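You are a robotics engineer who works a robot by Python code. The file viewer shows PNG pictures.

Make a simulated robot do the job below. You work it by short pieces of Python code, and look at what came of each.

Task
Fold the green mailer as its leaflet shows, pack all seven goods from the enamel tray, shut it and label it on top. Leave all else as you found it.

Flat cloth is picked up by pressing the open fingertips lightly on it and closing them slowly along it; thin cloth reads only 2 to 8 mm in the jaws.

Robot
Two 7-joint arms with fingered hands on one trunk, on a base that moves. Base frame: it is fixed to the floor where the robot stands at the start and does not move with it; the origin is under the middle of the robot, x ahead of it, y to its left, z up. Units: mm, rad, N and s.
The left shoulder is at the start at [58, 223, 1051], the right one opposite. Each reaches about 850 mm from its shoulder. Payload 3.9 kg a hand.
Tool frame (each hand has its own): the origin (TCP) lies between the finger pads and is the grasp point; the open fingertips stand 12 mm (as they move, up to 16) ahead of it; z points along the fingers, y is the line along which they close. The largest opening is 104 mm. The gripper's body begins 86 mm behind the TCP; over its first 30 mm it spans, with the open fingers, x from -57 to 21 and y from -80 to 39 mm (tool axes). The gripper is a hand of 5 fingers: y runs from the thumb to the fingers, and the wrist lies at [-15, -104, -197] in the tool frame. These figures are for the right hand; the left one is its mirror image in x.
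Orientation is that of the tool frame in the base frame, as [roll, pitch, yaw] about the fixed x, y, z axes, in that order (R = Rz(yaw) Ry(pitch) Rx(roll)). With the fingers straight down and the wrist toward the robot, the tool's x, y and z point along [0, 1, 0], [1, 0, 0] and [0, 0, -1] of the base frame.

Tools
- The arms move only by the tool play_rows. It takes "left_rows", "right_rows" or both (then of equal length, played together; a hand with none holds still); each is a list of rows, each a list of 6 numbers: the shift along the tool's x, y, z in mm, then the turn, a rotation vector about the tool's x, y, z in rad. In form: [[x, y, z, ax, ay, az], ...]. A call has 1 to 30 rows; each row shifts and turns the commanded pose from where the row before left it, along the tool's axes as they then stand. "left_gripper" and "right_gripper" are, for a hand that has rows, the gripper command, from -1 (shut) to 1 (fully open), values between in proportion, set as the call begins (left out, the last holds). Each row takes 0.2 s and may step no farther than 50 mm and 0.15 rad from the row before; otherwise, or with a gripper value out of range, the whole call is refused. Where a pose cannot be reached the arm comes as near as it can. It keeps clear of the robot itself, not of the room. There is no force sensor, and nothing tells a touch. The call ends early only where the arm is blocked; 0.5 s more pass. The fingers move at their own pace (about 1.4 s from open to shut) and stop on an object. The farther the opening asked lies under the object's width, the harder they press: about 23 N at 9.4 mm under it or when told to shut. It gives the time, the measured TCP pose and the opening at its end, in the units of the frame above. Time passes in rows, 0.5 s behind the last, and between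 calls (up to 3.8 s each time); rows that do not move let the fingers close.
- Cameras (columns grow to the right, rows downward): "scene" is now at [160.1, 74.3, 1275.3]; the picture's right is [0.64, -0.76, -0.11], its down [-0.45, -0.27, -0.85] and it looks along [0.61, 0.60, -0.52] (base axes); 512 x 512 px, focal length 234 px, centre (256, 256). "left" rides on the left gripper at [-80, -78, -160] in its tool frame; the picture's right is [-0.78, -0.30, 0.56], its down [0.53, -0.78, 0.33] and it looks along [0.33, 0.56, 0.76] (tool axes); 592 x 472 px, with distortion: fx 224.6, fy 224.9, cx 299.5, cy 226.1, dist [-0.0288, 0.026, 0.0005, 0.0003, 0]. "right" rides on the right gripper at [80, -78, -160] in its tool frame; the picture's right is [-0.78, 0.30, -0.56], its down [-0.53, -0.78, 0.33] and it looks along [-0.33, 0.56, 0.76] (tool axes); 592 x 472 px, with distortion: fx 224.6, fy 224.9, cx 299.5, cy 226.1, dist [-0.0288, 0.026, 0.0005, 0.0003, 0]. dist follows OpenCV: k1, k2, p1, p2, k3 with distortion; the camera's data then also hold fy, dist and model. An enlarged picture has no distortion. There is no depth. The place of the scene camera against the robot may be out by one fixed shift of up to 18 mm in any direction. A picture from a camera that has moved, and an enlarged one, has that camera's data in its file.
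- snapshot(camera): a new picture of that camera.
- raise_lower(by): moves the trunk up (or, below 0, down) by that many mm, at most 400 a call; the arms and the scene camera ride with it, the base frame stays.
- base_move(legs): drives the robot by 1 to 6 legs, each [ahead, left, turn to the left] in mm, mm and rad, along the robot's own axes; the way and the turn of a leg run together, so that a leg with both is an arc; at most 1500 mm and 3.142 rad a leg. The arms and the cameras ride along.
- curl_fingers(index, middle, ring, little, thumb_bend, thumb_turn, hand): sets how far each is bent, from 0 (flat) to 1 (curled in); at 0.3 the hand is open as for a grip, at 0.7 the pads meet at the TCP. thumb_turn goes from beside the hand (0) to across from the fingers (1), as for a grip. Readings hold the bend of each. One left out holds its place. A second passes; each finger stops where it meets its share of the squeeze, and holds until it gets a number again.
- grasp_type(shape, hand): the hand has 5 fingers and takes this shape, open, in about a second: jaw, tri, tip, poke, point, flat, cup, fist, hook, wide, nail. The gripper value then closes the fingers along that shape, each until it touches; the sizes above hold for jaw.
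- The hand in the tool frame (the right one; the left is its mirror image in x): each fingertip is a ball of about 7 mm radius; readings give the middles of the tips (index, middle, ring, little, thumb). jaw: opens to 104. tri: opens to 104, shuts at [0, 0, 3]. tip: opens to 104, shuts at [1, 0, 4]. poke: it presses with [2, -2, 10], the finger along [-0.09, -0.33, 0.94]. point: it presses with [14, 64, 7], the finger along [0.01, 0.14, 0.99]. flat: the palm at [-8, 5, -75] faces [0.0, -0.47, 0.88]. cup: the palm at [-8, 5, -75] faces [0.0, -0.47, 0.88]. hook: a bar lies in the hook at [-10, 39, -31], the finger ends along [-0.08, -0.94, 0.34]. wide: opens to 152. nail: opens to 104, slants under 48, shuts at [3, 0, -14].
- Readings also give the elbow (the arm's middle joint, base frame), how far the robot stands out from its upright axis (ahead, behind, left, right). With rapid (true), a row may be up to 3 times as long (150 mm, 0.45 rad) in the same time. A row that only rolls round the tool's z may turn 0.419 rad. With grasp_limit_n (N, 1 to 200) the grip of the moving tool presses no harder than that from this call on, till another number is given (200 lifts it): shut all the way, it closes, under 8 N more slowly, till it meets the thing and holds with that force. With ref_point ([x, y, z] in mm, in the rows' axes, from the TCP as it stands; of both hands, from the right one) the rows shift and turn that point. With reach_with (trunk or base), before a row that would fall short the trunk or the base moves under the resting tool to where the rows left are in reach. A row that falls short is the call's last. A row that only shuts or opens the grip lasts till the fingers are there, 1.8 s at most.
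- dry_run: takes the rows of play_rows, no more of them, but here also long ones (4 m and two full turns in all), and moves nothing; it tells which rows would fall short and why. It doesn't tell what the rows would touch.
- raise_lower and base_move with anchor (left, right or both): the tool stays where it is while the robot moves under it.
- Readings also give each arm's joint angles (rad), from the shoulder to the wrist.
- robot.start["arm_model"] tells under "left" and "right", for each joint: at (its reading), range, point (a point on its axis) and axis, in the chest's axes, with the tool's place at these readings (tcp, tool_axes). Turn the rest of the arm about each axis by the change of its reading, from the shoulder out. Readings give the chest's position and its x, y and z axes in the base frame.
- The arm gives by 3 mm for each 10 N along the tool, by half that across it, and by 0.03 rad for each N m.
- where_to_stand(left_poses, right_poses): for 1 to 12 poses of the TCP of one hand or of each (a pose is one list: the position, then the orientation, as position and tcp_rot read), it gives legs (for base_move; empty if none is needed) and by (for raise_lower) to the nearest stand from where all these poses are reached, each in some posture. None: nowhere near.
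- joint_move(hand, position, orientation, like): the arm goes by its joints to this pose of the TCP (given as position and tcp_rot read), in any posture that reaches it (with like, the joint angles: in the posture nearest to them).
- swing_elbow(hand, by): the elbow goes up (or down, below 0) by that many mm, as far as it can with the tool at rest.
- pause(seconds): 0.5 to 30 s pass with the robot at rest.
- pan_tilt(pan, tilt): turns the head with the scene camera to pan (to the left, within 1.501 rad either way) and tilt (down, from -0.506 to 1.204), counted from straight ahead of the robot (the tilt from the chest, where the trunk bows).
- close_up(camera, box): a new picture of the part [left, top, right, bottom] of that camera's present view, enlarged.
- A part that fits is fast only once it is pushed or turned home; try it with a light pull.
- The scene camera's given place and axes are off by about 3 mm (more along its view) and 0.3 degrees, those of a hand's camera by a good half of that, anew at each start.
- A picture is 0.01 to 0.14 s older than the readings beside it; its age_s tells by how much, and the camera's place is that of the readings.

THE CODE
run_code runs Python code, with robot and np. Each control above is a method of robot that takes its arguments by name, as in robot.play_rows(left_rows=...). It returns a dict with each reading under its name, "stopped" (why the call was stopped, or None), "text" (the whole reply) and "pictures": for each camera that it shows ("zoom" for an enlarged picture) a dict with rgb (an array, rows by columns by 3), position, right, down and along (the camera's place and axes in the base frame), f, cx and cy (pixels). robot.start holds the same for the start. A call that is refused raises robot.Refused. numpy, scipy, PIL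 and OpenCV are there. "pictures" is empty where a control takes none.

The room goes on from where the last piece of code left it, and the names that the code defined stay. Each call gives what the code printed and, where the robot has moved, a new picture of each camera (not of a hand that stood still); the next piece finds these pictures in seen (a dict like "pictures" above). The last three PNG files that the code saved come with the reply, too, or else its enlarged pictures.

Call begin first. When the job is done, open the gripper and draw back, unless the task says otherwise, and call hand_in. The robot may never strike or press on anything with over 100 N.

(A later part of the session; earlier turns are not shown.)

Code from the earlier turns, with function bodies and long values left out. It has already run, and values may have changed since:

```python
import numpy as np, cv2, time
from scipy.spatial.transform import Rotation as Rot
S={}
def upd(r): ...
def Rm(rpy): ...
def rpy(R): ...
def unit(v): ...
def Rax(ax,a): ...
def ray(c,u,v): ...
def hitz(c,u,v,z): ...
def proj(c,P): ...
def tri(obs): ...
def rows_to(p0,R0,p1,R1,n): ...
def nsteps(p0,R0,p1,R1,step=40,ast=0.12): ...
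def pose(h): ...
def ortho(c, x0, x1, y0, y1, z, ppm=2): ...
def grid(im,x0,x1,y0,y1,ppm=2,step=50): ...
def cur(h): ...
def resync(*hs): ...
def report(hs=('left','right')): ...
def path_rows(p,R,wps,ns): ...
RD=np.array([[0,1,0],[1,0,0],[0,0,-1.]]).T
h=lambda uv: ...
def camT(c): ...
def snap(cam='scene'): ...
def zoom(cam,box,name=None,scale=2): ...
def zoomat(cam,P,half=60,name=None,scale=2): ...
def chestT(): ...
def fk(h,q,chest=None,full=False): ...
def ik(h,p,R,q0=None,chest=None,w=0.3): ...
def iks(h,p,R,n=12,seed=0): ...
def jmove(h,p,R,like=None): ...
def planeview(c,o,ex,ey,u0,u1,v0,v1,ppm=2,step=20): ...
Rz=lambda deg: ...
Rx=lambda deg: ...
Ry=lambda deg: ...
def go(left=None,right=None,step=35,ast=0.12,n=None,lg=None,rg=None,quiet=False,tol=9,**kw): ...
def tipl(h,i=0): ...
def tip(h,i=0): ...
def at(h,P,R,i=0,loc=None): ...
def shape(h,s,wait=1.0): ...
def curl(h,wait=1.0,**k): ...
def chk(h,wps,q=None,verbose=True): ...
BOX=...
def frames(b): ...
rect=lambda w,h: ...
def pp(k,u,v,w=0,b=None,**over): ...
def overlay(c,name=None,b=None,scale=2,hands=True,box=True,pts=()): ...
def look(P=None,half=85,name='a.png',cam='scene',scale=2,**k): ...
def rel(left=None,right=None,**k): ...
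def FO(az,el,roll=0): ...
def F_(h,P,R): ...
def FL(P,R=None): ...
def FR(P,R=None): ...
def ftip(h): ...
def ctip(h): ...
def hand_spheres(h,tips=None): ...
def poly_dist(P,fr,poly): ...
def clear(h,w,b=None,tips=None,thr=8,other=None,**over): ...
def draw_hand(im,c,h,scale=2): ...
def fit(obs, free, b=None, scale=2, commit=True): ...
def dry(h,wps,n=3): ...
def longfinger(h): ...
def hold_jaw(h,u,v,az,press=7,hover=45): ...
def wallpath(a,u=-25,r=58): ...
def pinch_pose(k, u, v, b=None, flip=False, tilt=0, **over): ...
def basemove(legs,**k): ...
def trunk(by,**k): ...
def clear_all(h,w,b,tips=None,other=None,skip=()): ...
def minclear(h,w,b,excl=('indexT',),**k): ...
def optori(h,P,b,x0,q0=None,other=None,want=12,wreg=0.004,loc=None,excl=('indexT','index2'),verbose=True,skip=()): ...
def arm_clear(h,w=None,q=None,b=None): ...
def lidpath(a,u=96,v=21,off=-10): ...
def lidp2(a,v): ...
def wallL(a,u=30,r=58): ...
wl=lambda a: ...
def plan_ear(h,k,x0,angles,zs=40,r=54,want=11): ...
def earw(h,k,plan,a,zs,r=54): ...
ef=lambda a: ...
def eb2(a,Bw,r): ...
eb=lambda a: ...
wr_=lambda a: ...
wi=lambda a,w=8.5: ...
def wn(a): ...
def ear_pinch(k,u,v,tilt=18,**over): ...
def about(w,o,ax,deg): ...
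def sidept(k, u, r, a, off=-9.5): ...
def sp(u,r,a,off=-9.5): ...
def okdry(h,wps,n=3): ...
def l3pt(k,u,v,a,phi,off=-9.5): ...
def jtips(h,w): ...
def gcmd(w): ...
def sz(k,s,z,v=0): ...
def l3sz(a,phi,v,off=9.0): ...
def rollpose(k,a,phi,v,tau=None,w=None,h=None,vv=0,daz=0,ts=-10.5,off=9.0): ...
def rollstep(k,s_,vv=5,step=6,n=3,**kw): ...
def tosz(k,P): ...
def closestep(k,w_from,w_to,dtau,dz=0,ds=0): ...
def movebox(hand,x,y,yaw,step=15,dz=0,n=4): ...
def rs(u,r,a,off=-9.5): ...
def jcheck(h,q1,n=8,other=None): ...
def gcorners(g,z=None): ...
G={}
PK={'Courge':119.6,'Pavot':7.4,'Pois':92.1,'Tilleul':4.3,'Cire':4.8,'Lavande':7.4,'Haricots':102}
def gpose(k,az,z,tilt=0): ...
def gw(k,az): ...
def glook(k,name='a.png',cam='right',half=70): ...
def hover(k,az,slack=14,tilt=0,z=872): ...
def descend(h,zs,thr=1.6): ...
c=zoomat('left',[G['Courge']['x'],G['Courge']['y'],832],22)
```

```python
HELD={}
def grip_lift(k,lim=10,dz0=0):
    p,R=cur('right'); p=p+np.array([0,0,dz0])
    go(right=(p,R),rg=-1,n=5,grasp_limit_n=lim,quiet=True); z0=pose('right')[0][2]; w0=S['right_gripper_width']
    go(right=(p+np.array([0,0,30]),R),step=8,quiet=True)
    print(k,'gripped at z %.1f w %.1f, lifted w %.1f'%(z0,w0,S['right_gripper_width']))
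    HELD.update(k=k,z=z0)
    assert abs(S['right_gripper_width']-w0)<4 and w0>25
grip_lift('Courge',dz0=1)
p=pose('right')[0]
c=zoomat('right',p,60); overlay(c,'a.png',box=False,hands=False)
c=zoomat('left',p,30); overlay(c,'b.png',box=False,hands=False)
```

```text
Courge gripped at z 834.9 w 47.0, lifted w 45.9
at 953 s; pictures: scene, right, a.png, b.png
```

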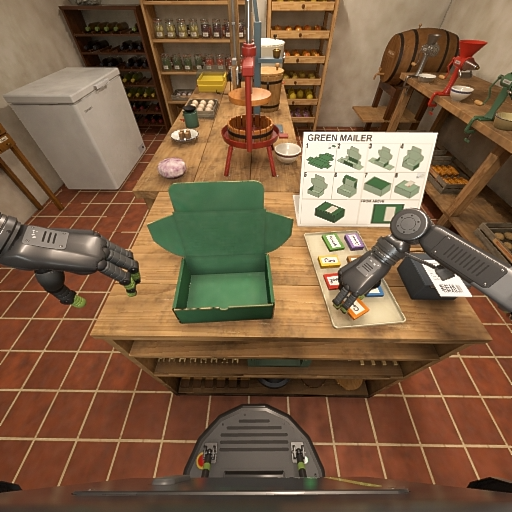

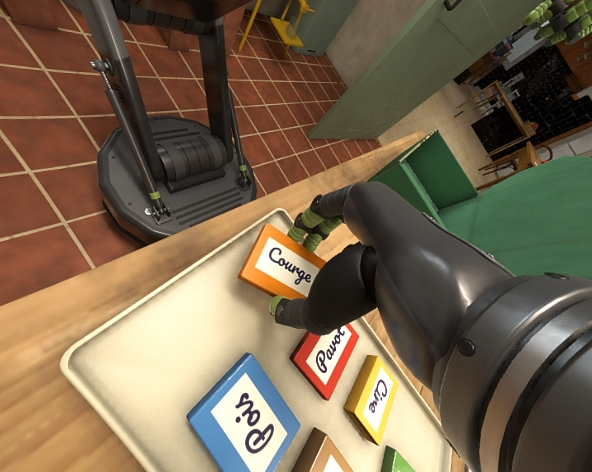

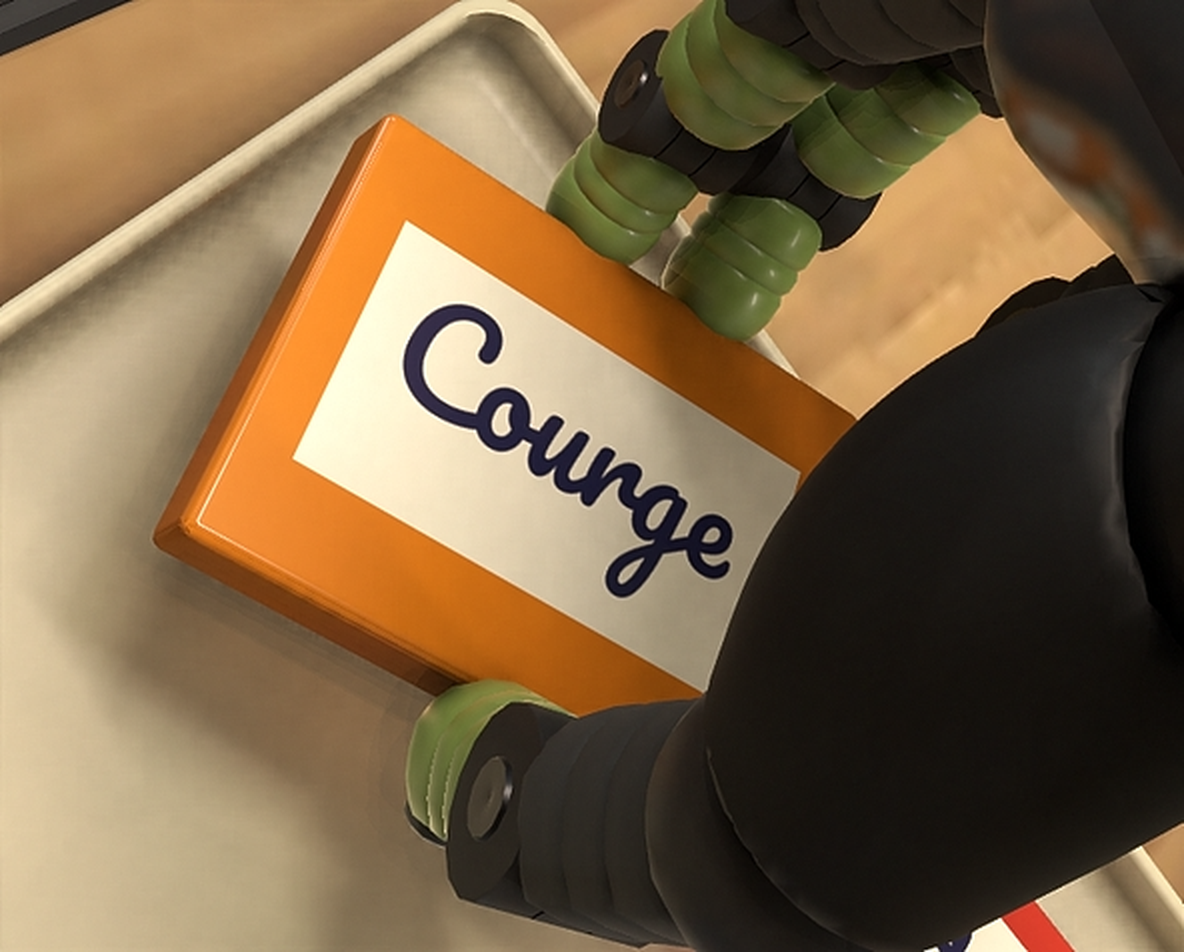

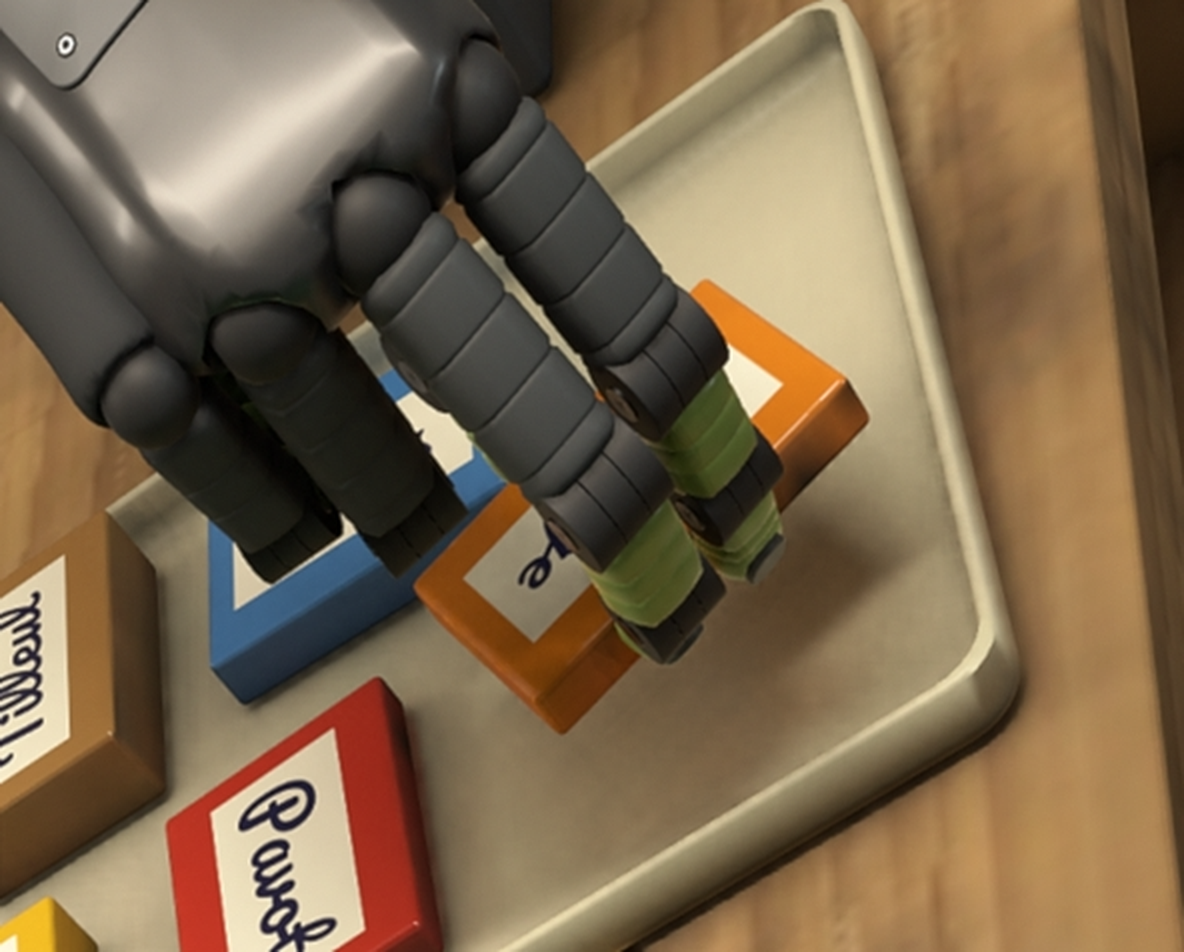

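```python
go(left=([560,690,1030],Rz(-70)@RD),quiet=True)
def ttips(w):
    return np.array([[9,7+w/2,4],[-9,7+w/2,4],[-25,-7,-55],[-36,-8,-61],[0,-8-w/2,3.]])
def carry(u,v,zsurf,daz=0):
    P=pp('base',u,v); R=Rz(BOX['yaw']+daz)@RD; P=P-2*R[:,1]; p,R0=cur('right')
    zp=HELD['z']-823.5+zsurf
    print('clear',minclear('right',(np.array([P[0],P[1],zp]),R),BOX,tips=ttips(S['right_gripper_width']+16),excl=(),skip=('base',),other=pose('left')))
    wps=[([p[0],p[1],940],R0),([645,110,950],Rot.from_rotvec(Rot.from_matrix(R@R0.T).as_rotvec()*0.6).as_matrix()@R0),([655,P[1]-30,950],R),([P[0],P[1],935],R),([P[0],P[1],zp+12],R)]
    okdry('right',wps,5); go(right=wps[:4],step=35,ast=0.13,quiet=True); go(right=wps[4],step=22)
    return zp
zp=carry(40,-4,822.3)
c=look([690,350,850],70,'a.png')
c=zoomat('right',pose('right')[0],110); overlay(c,'b.png',box=False,hands=False)
```

```text
clear [(3.0, 'table:indexT'), (7.2, 'F:thumb1'), (36.6, 'B:index1')]
right: p=[674.9 389.4 845.3] w=45.0 err=[-0.3  1.2 -0.4] aerr=[-0.006  0.002  0.   ]
at 963 s; pictures: scene, right, left, a.png, b.png
```

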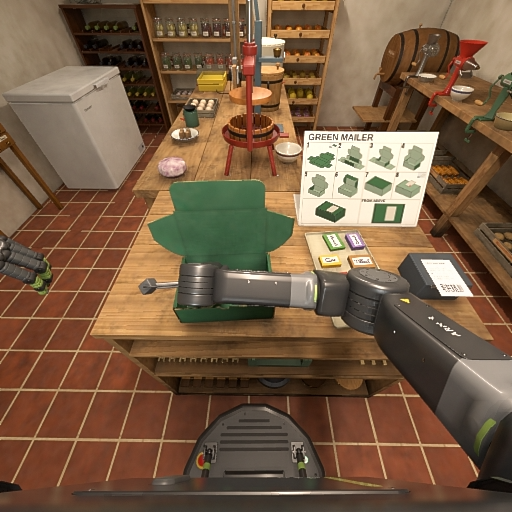

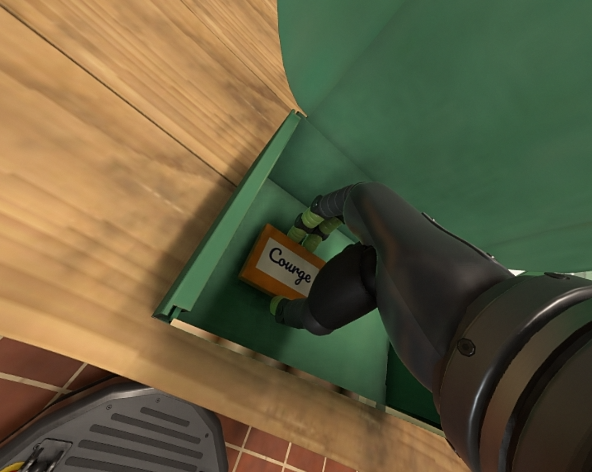

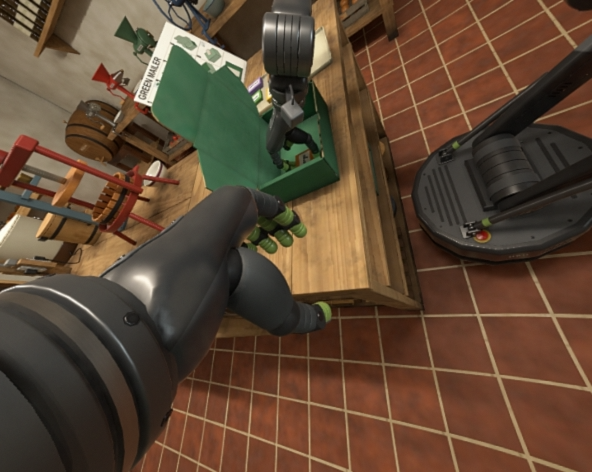

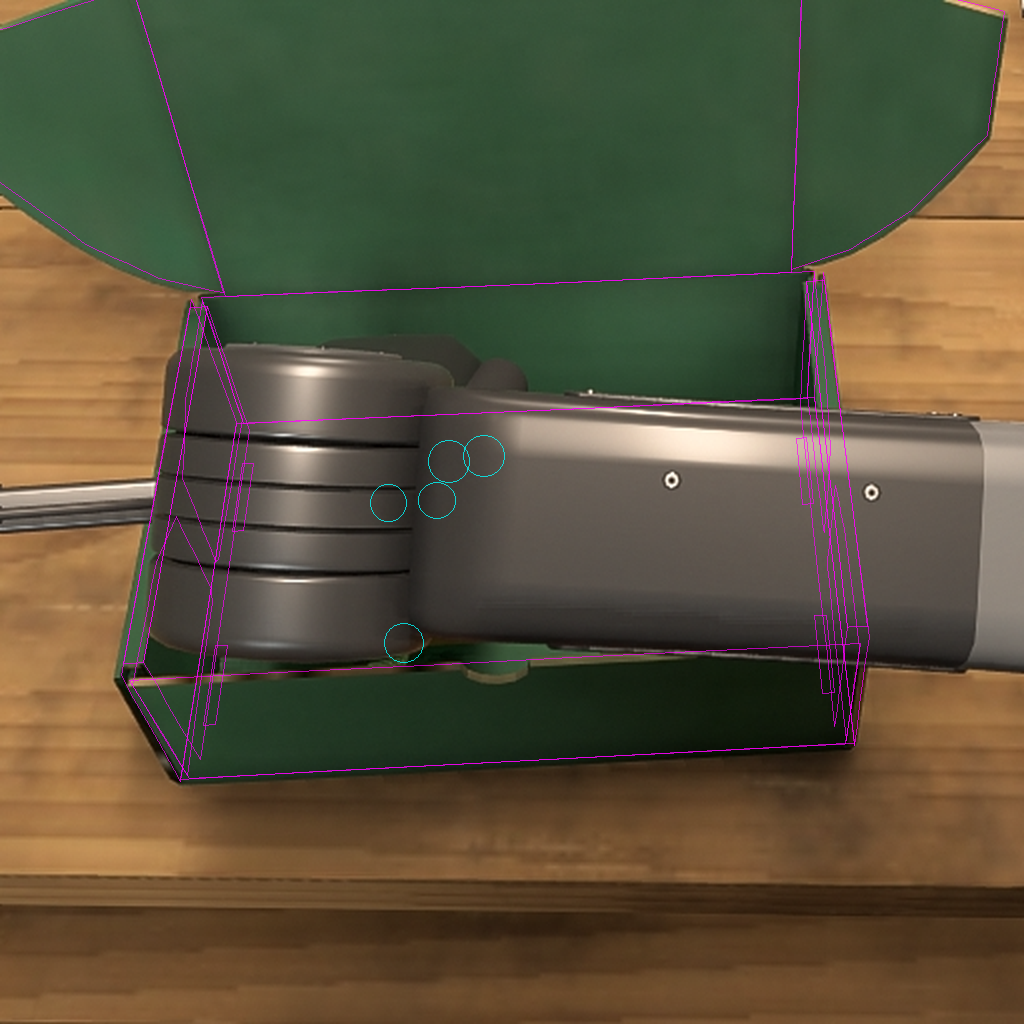

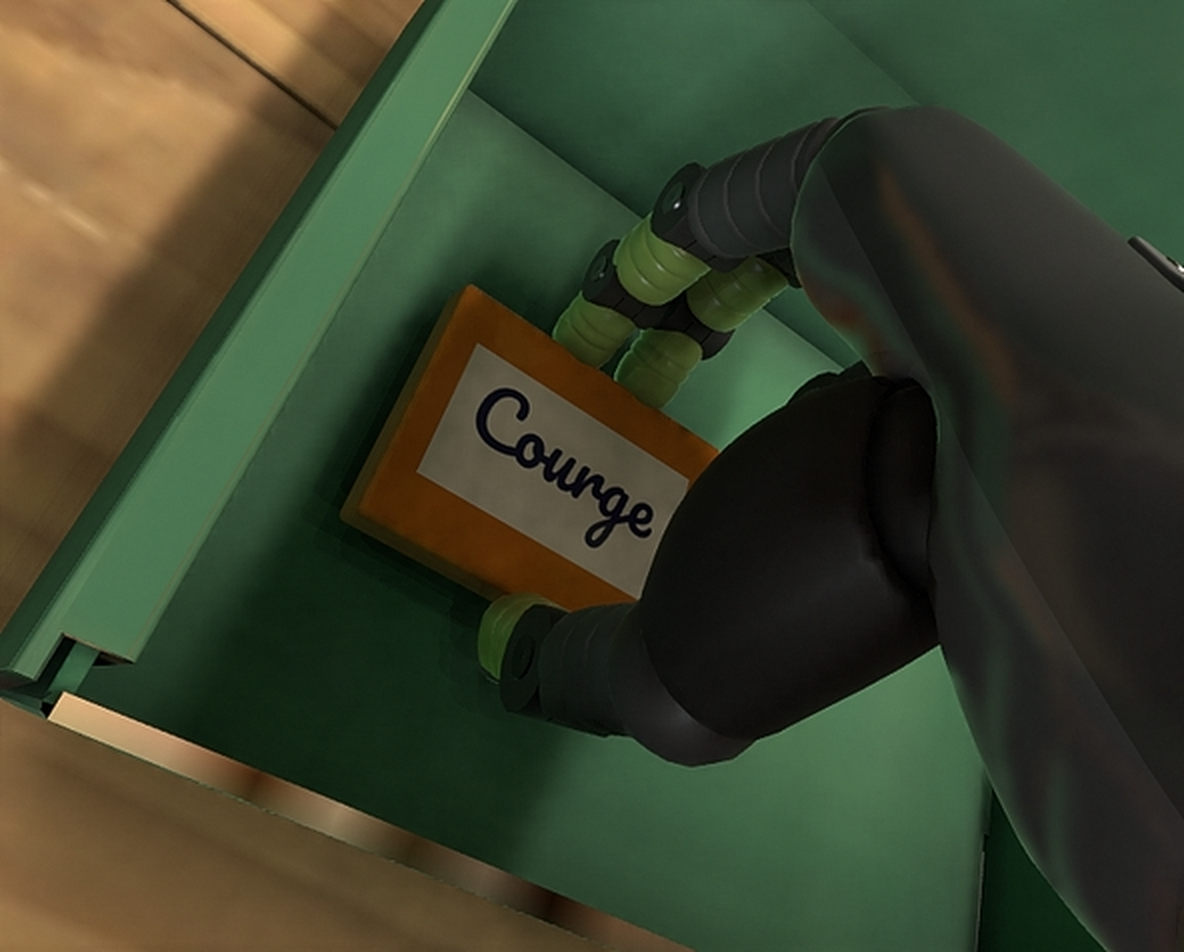

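```python
VS=14
def place(zp,W):
    p,R=cur('right')
    go(right=([p[0],p[1],zp+3],R),step=5,quiet=True); go(right=([p[0],p[1],zp-0.5],R),n=2)
    go(right=cur('right'),rg=gcmd(W+12),n=4,quiet=True)
    go(right=([p[0],p[1],zp+25],R),step=10,quiet=True)
    go(right=([p[0]-8,p[1],940],R),step=30,quiet=True)
X_=frames(BOX)['base'][2]
go(right=(cur('right')[0]+18*X_,None),step=10,quiet=True)
place(zp,51)
go(right=([650,130,950],Rz(7)@RD),quiet=True)
hover('Pavot',7.4)
c=look([690,350,850],70,'a.png'); glook('Pavot','b.png')
```

```text
right: p=[692.9 391.2 834.6] w=45.3 err=[-0.2  1.9  1.4] aerr=[-0.004  0.001 -0.001]
right: p=[723.4  32.2 871.6] w=63.7 err=[-1.4  0.7 -0.4] aerr=[ 0.001  0.001 -0.001]
at 974 s; pictures: scene, right, a.png, b.png
```

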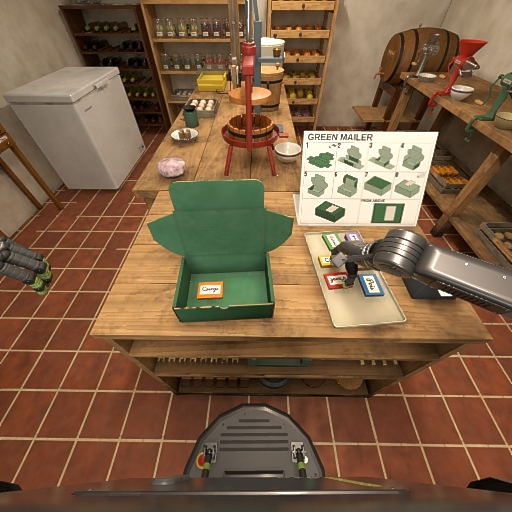

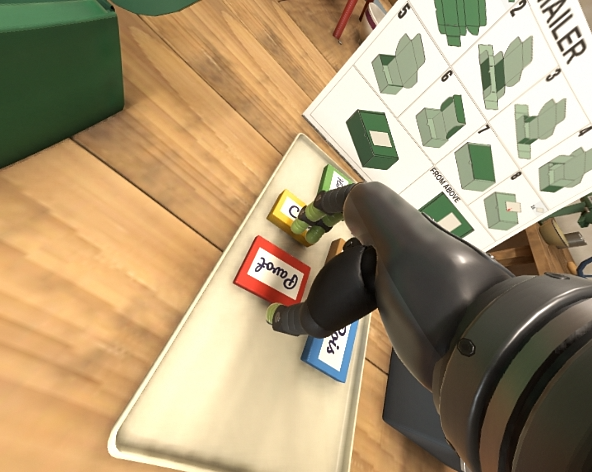

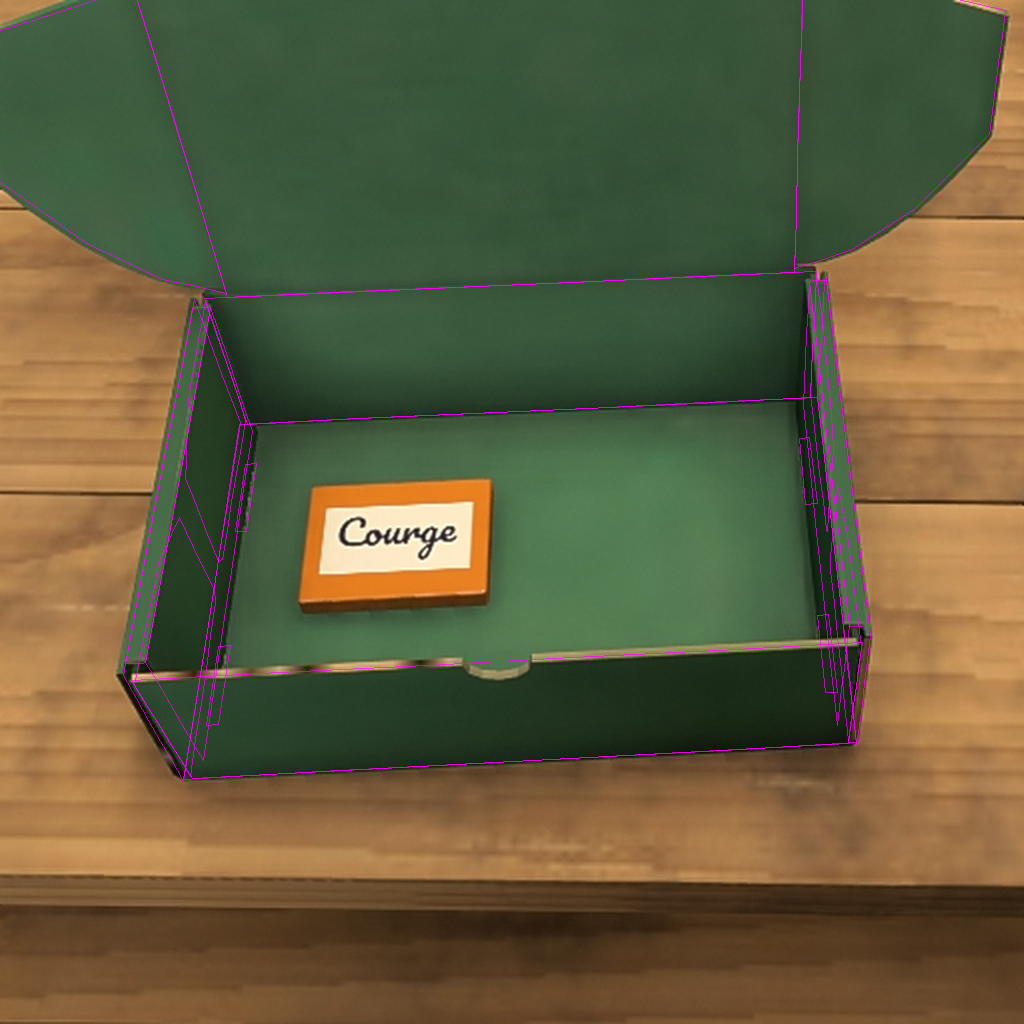

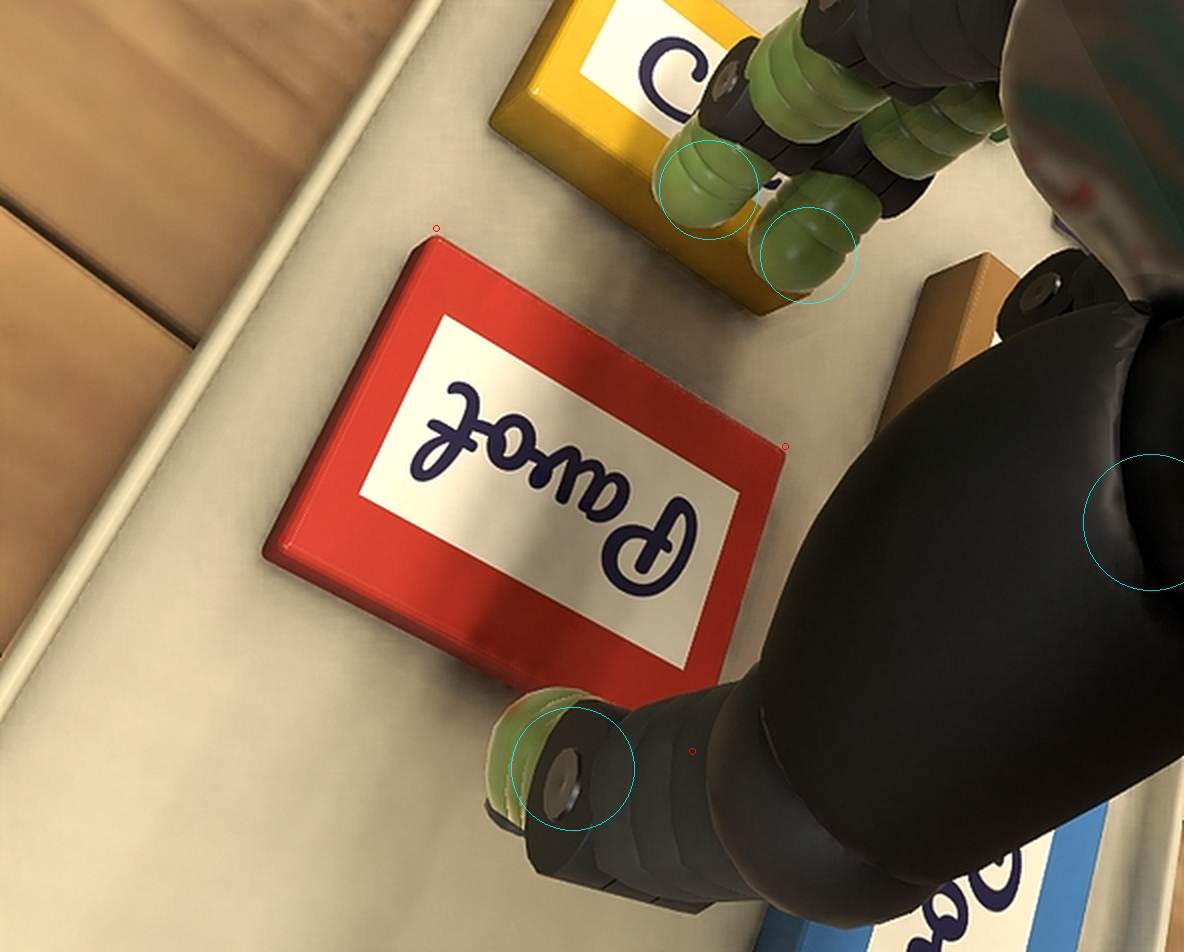

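```python
def pick(k,z=834.3,lim=10):
    p,R=cur('right'); go(right=([p[0],p[1],z+6],R),step=12,quiet=True); go(right=([p[0],p[1],z],R),n=2); grip_lift(k,lim)
pick('Pavot')
zp=carry(-43,VS,822.3); place(zp,51)
go(right=([650,130,950],Rz(50)@RD),quiet=True)
hover('Pois',92.1,slack=12)
c=look([690,350,850],70,'a.png'); glook('Pois','b.png')
```

```text
right: p=[726.8  34.5 837.5] w=63.5 err=[1.9 3.  3.2] aerr=[-0.003 -0.015 -0.001]
Pavot gripped at z 835.8 w 45.5, lifted w 45.4
clear [(3.9, 'table:indexT'), (18.7, 'B:index1'), (19.1, 'R2:little1')]
right: p=[698.8 308.4 844.2] w=45.3 err=[ 0.6  2.  -2.4] aerr=[-0.002 -0.002  0.004]
right: p=[698.6 308.6 835.8] w=45.3 err=[0.5 2.2 1.7] aerr=[ 0.    -0.002  0.004]
right: p=[709.8 -56.1 869.2] w=62.5 err=[-1.1  2.9 -2.8] aerr=[-0.006  0.002 -0.001]
at 995 s; pictures: scene, right, a.png, b.png
```

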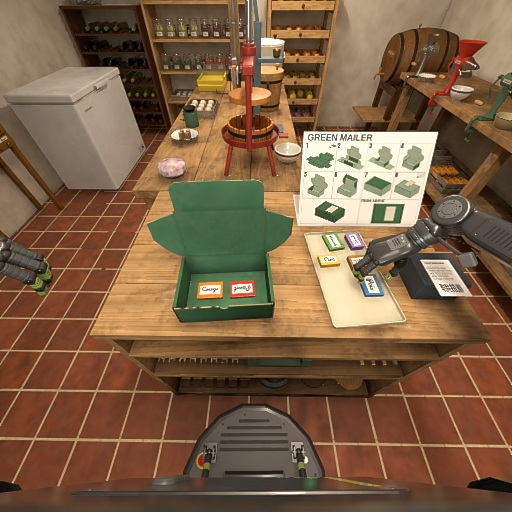

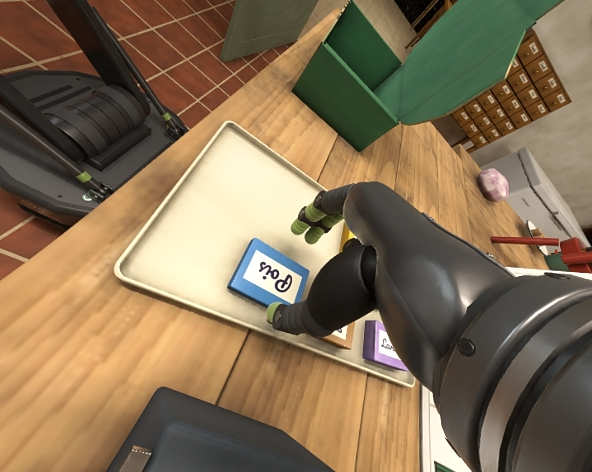

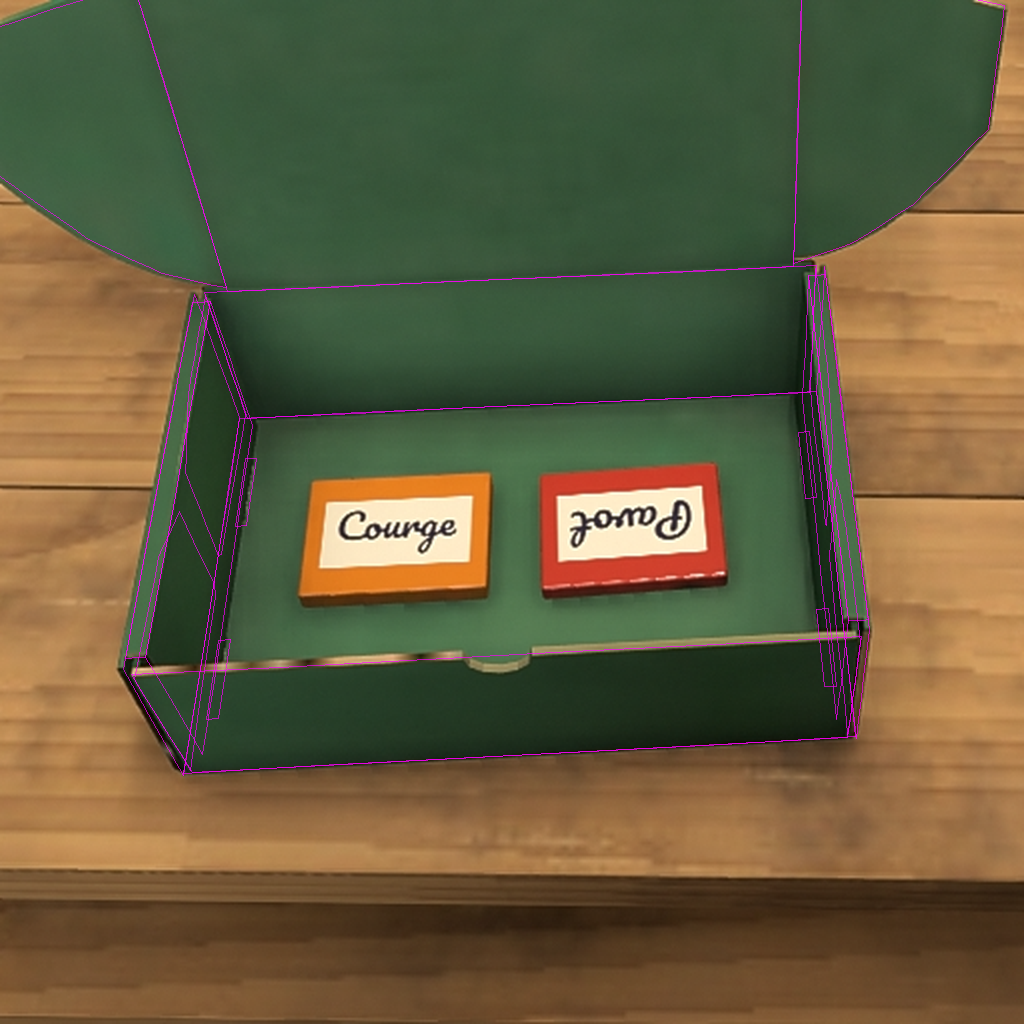

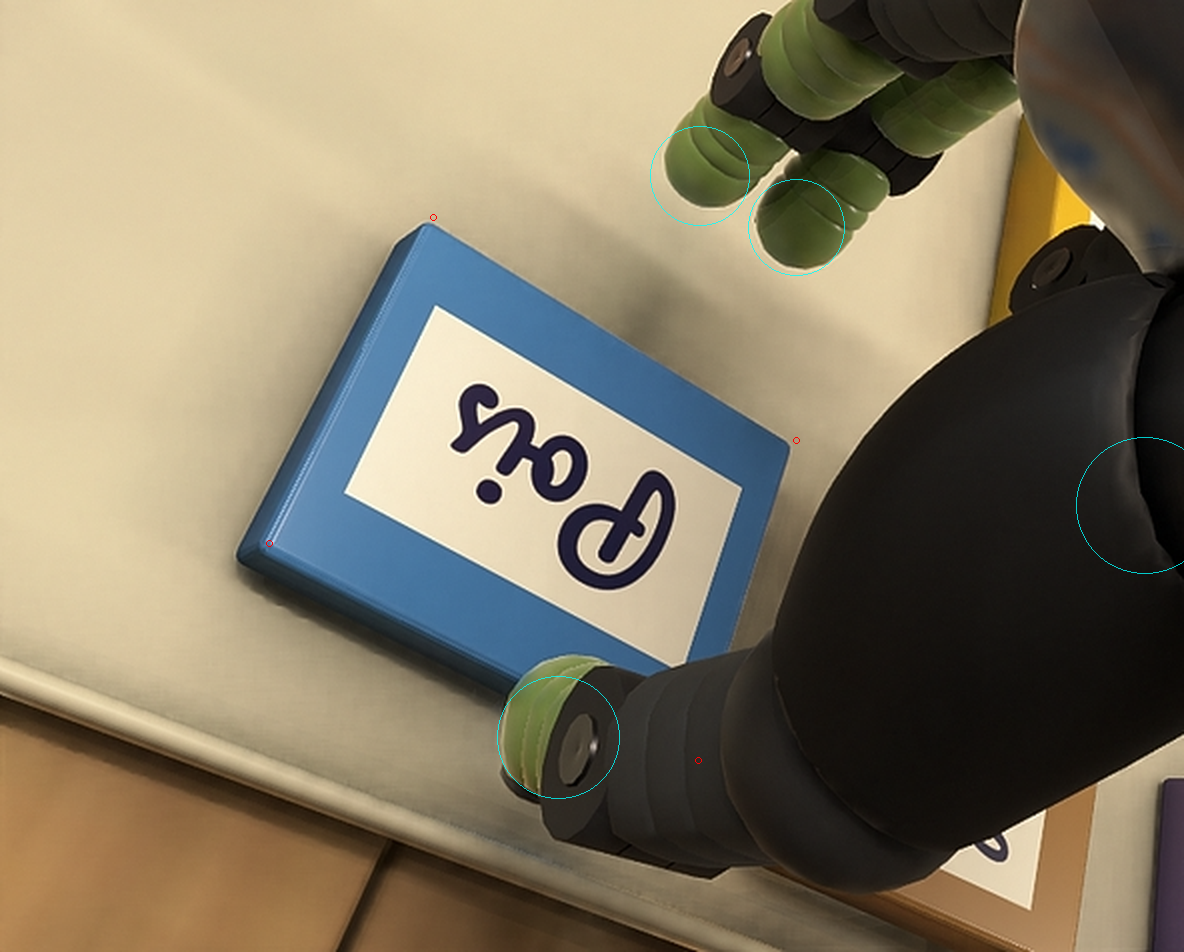

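```python
rel(right=[0,2,0],n=1,quiet=True)
pick('Pois',z=836.5)
c=zoomat('right',pose('right')[0],70); overlay(c,'c.png',box=False,hands=False)
zp=carry(40,VS,822.3+10.2); place(zp,51)
go(right=([650,130,950],Rz(5)@RD),quiet=True)
hover('Tilleul',4.3)
c=look([690,350,850],70,'a.png'); glook('Tilleul','b.png')
```

```text
right: p=[709.6 -55.1 836.2] w=62.5 err=[-1.3  1.9 -0.3] aerr=[-0.005  0.002 -0.001]
Pois gripped at z 836.0 w 47.1, lifted w 47.0
clear [(14.3, 'table:indexT'), (19.1, 'B:index1'), (23.0, 'lid:index1')]
right: p=[691.2 393.2 854.8] w=46.1 err=[-1.9  4.  -2.2] aerr=[-0.003 -0.001 -0.001]
right: p=[694.  393.2 844. ] w=45.8 err=[ 1.   3.9 -0.5] aerr=[-0.003 -0.006 -0.001]
right: p=[788.  -47.9 869.8] w=62.8 err=[-0.5  2.6 -2.2] aerr=[-0.002 -0.001  0.004]
at 1018 s; pictures: scene, right, c.png, a.png, b.png
```

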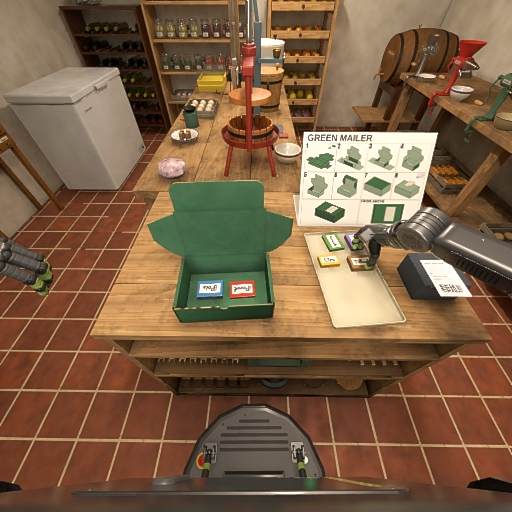

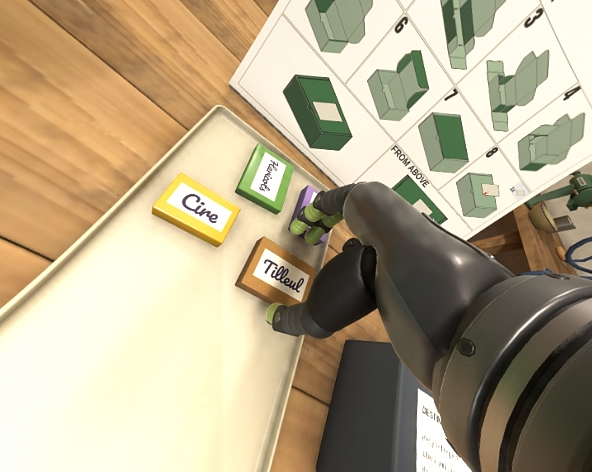

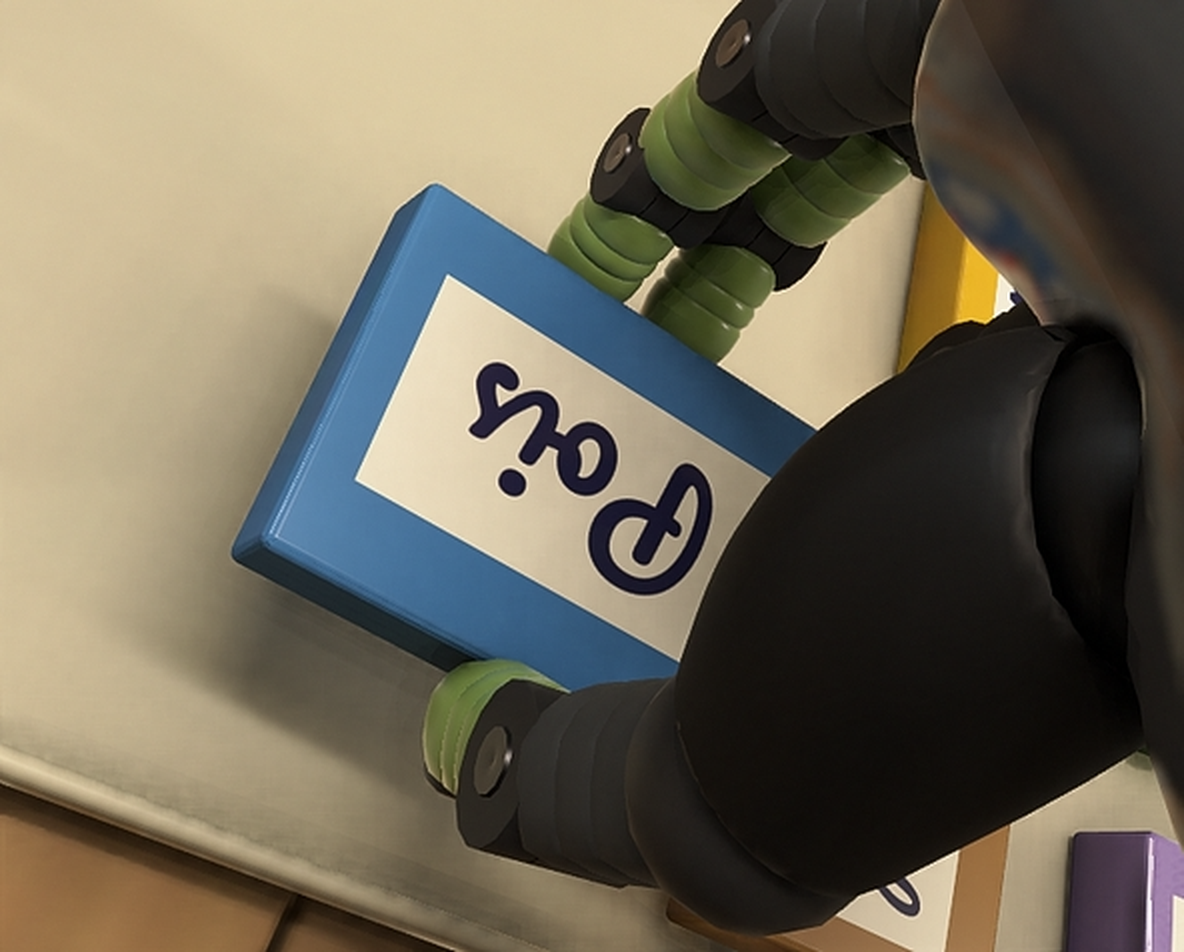

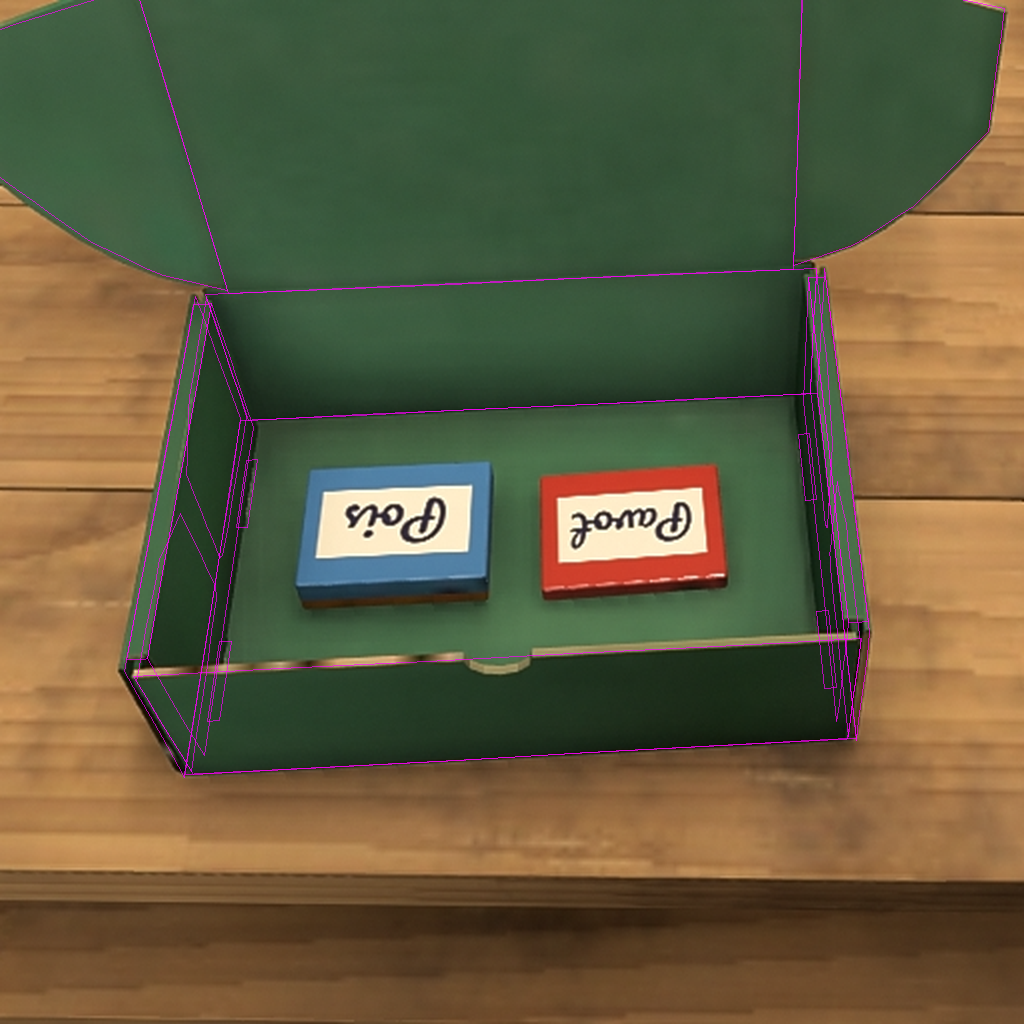

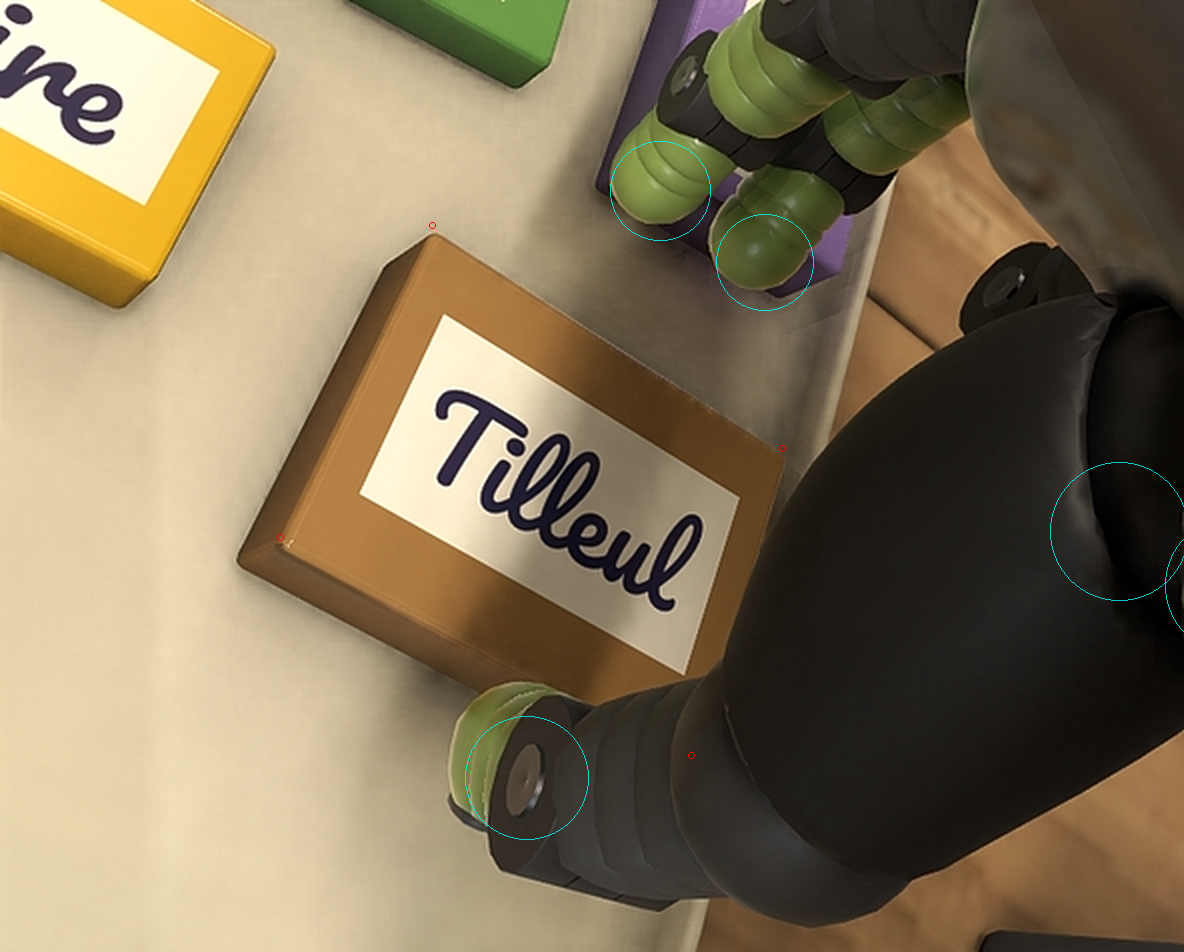

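```python
pick('Tilleul',z=838)
zp=carry(-43,VS,822.3+10.4); place(zp,49)
go(right=([650,130,950],Rz(7)@RD),quiet=True)
hover('Lavande',7.4,slack=10)
c=look([690,350,850],70,'a.png'); glook('Lavande','b.png')
```

```text
right: p=[787.7 -48.5 835.8] w=62.8 err=[-0.8  2.1 -2.2] aerr=[-0.001  0.001  0.001]
Tilleul gripped at z 835.8 w 43.7, lifted w 43.7
clear [(14.3, 'table:indexT'), (19.3, 'B:index1'), (20.8, 'R2:little1')]
right: p=[697.4 310.5 854.5] w=43.4 err=[-0.8  4.1 -2.5] aerr=[-0.001  0.003 -0.001]
right: p=[697.8 309.9 843.9] w=43.5 err=[-0.3  3.6 -0.6] aerr=[-0.001  0.001 -0.001]
right: p=[877.6 -52.7 869.6] w=71.8 err=[-0.5  1.8 -2.4] aerr=[ 0.    -0.001 -0.003]
at 1039 s; pictures: scene, right, a.png, b.png
```

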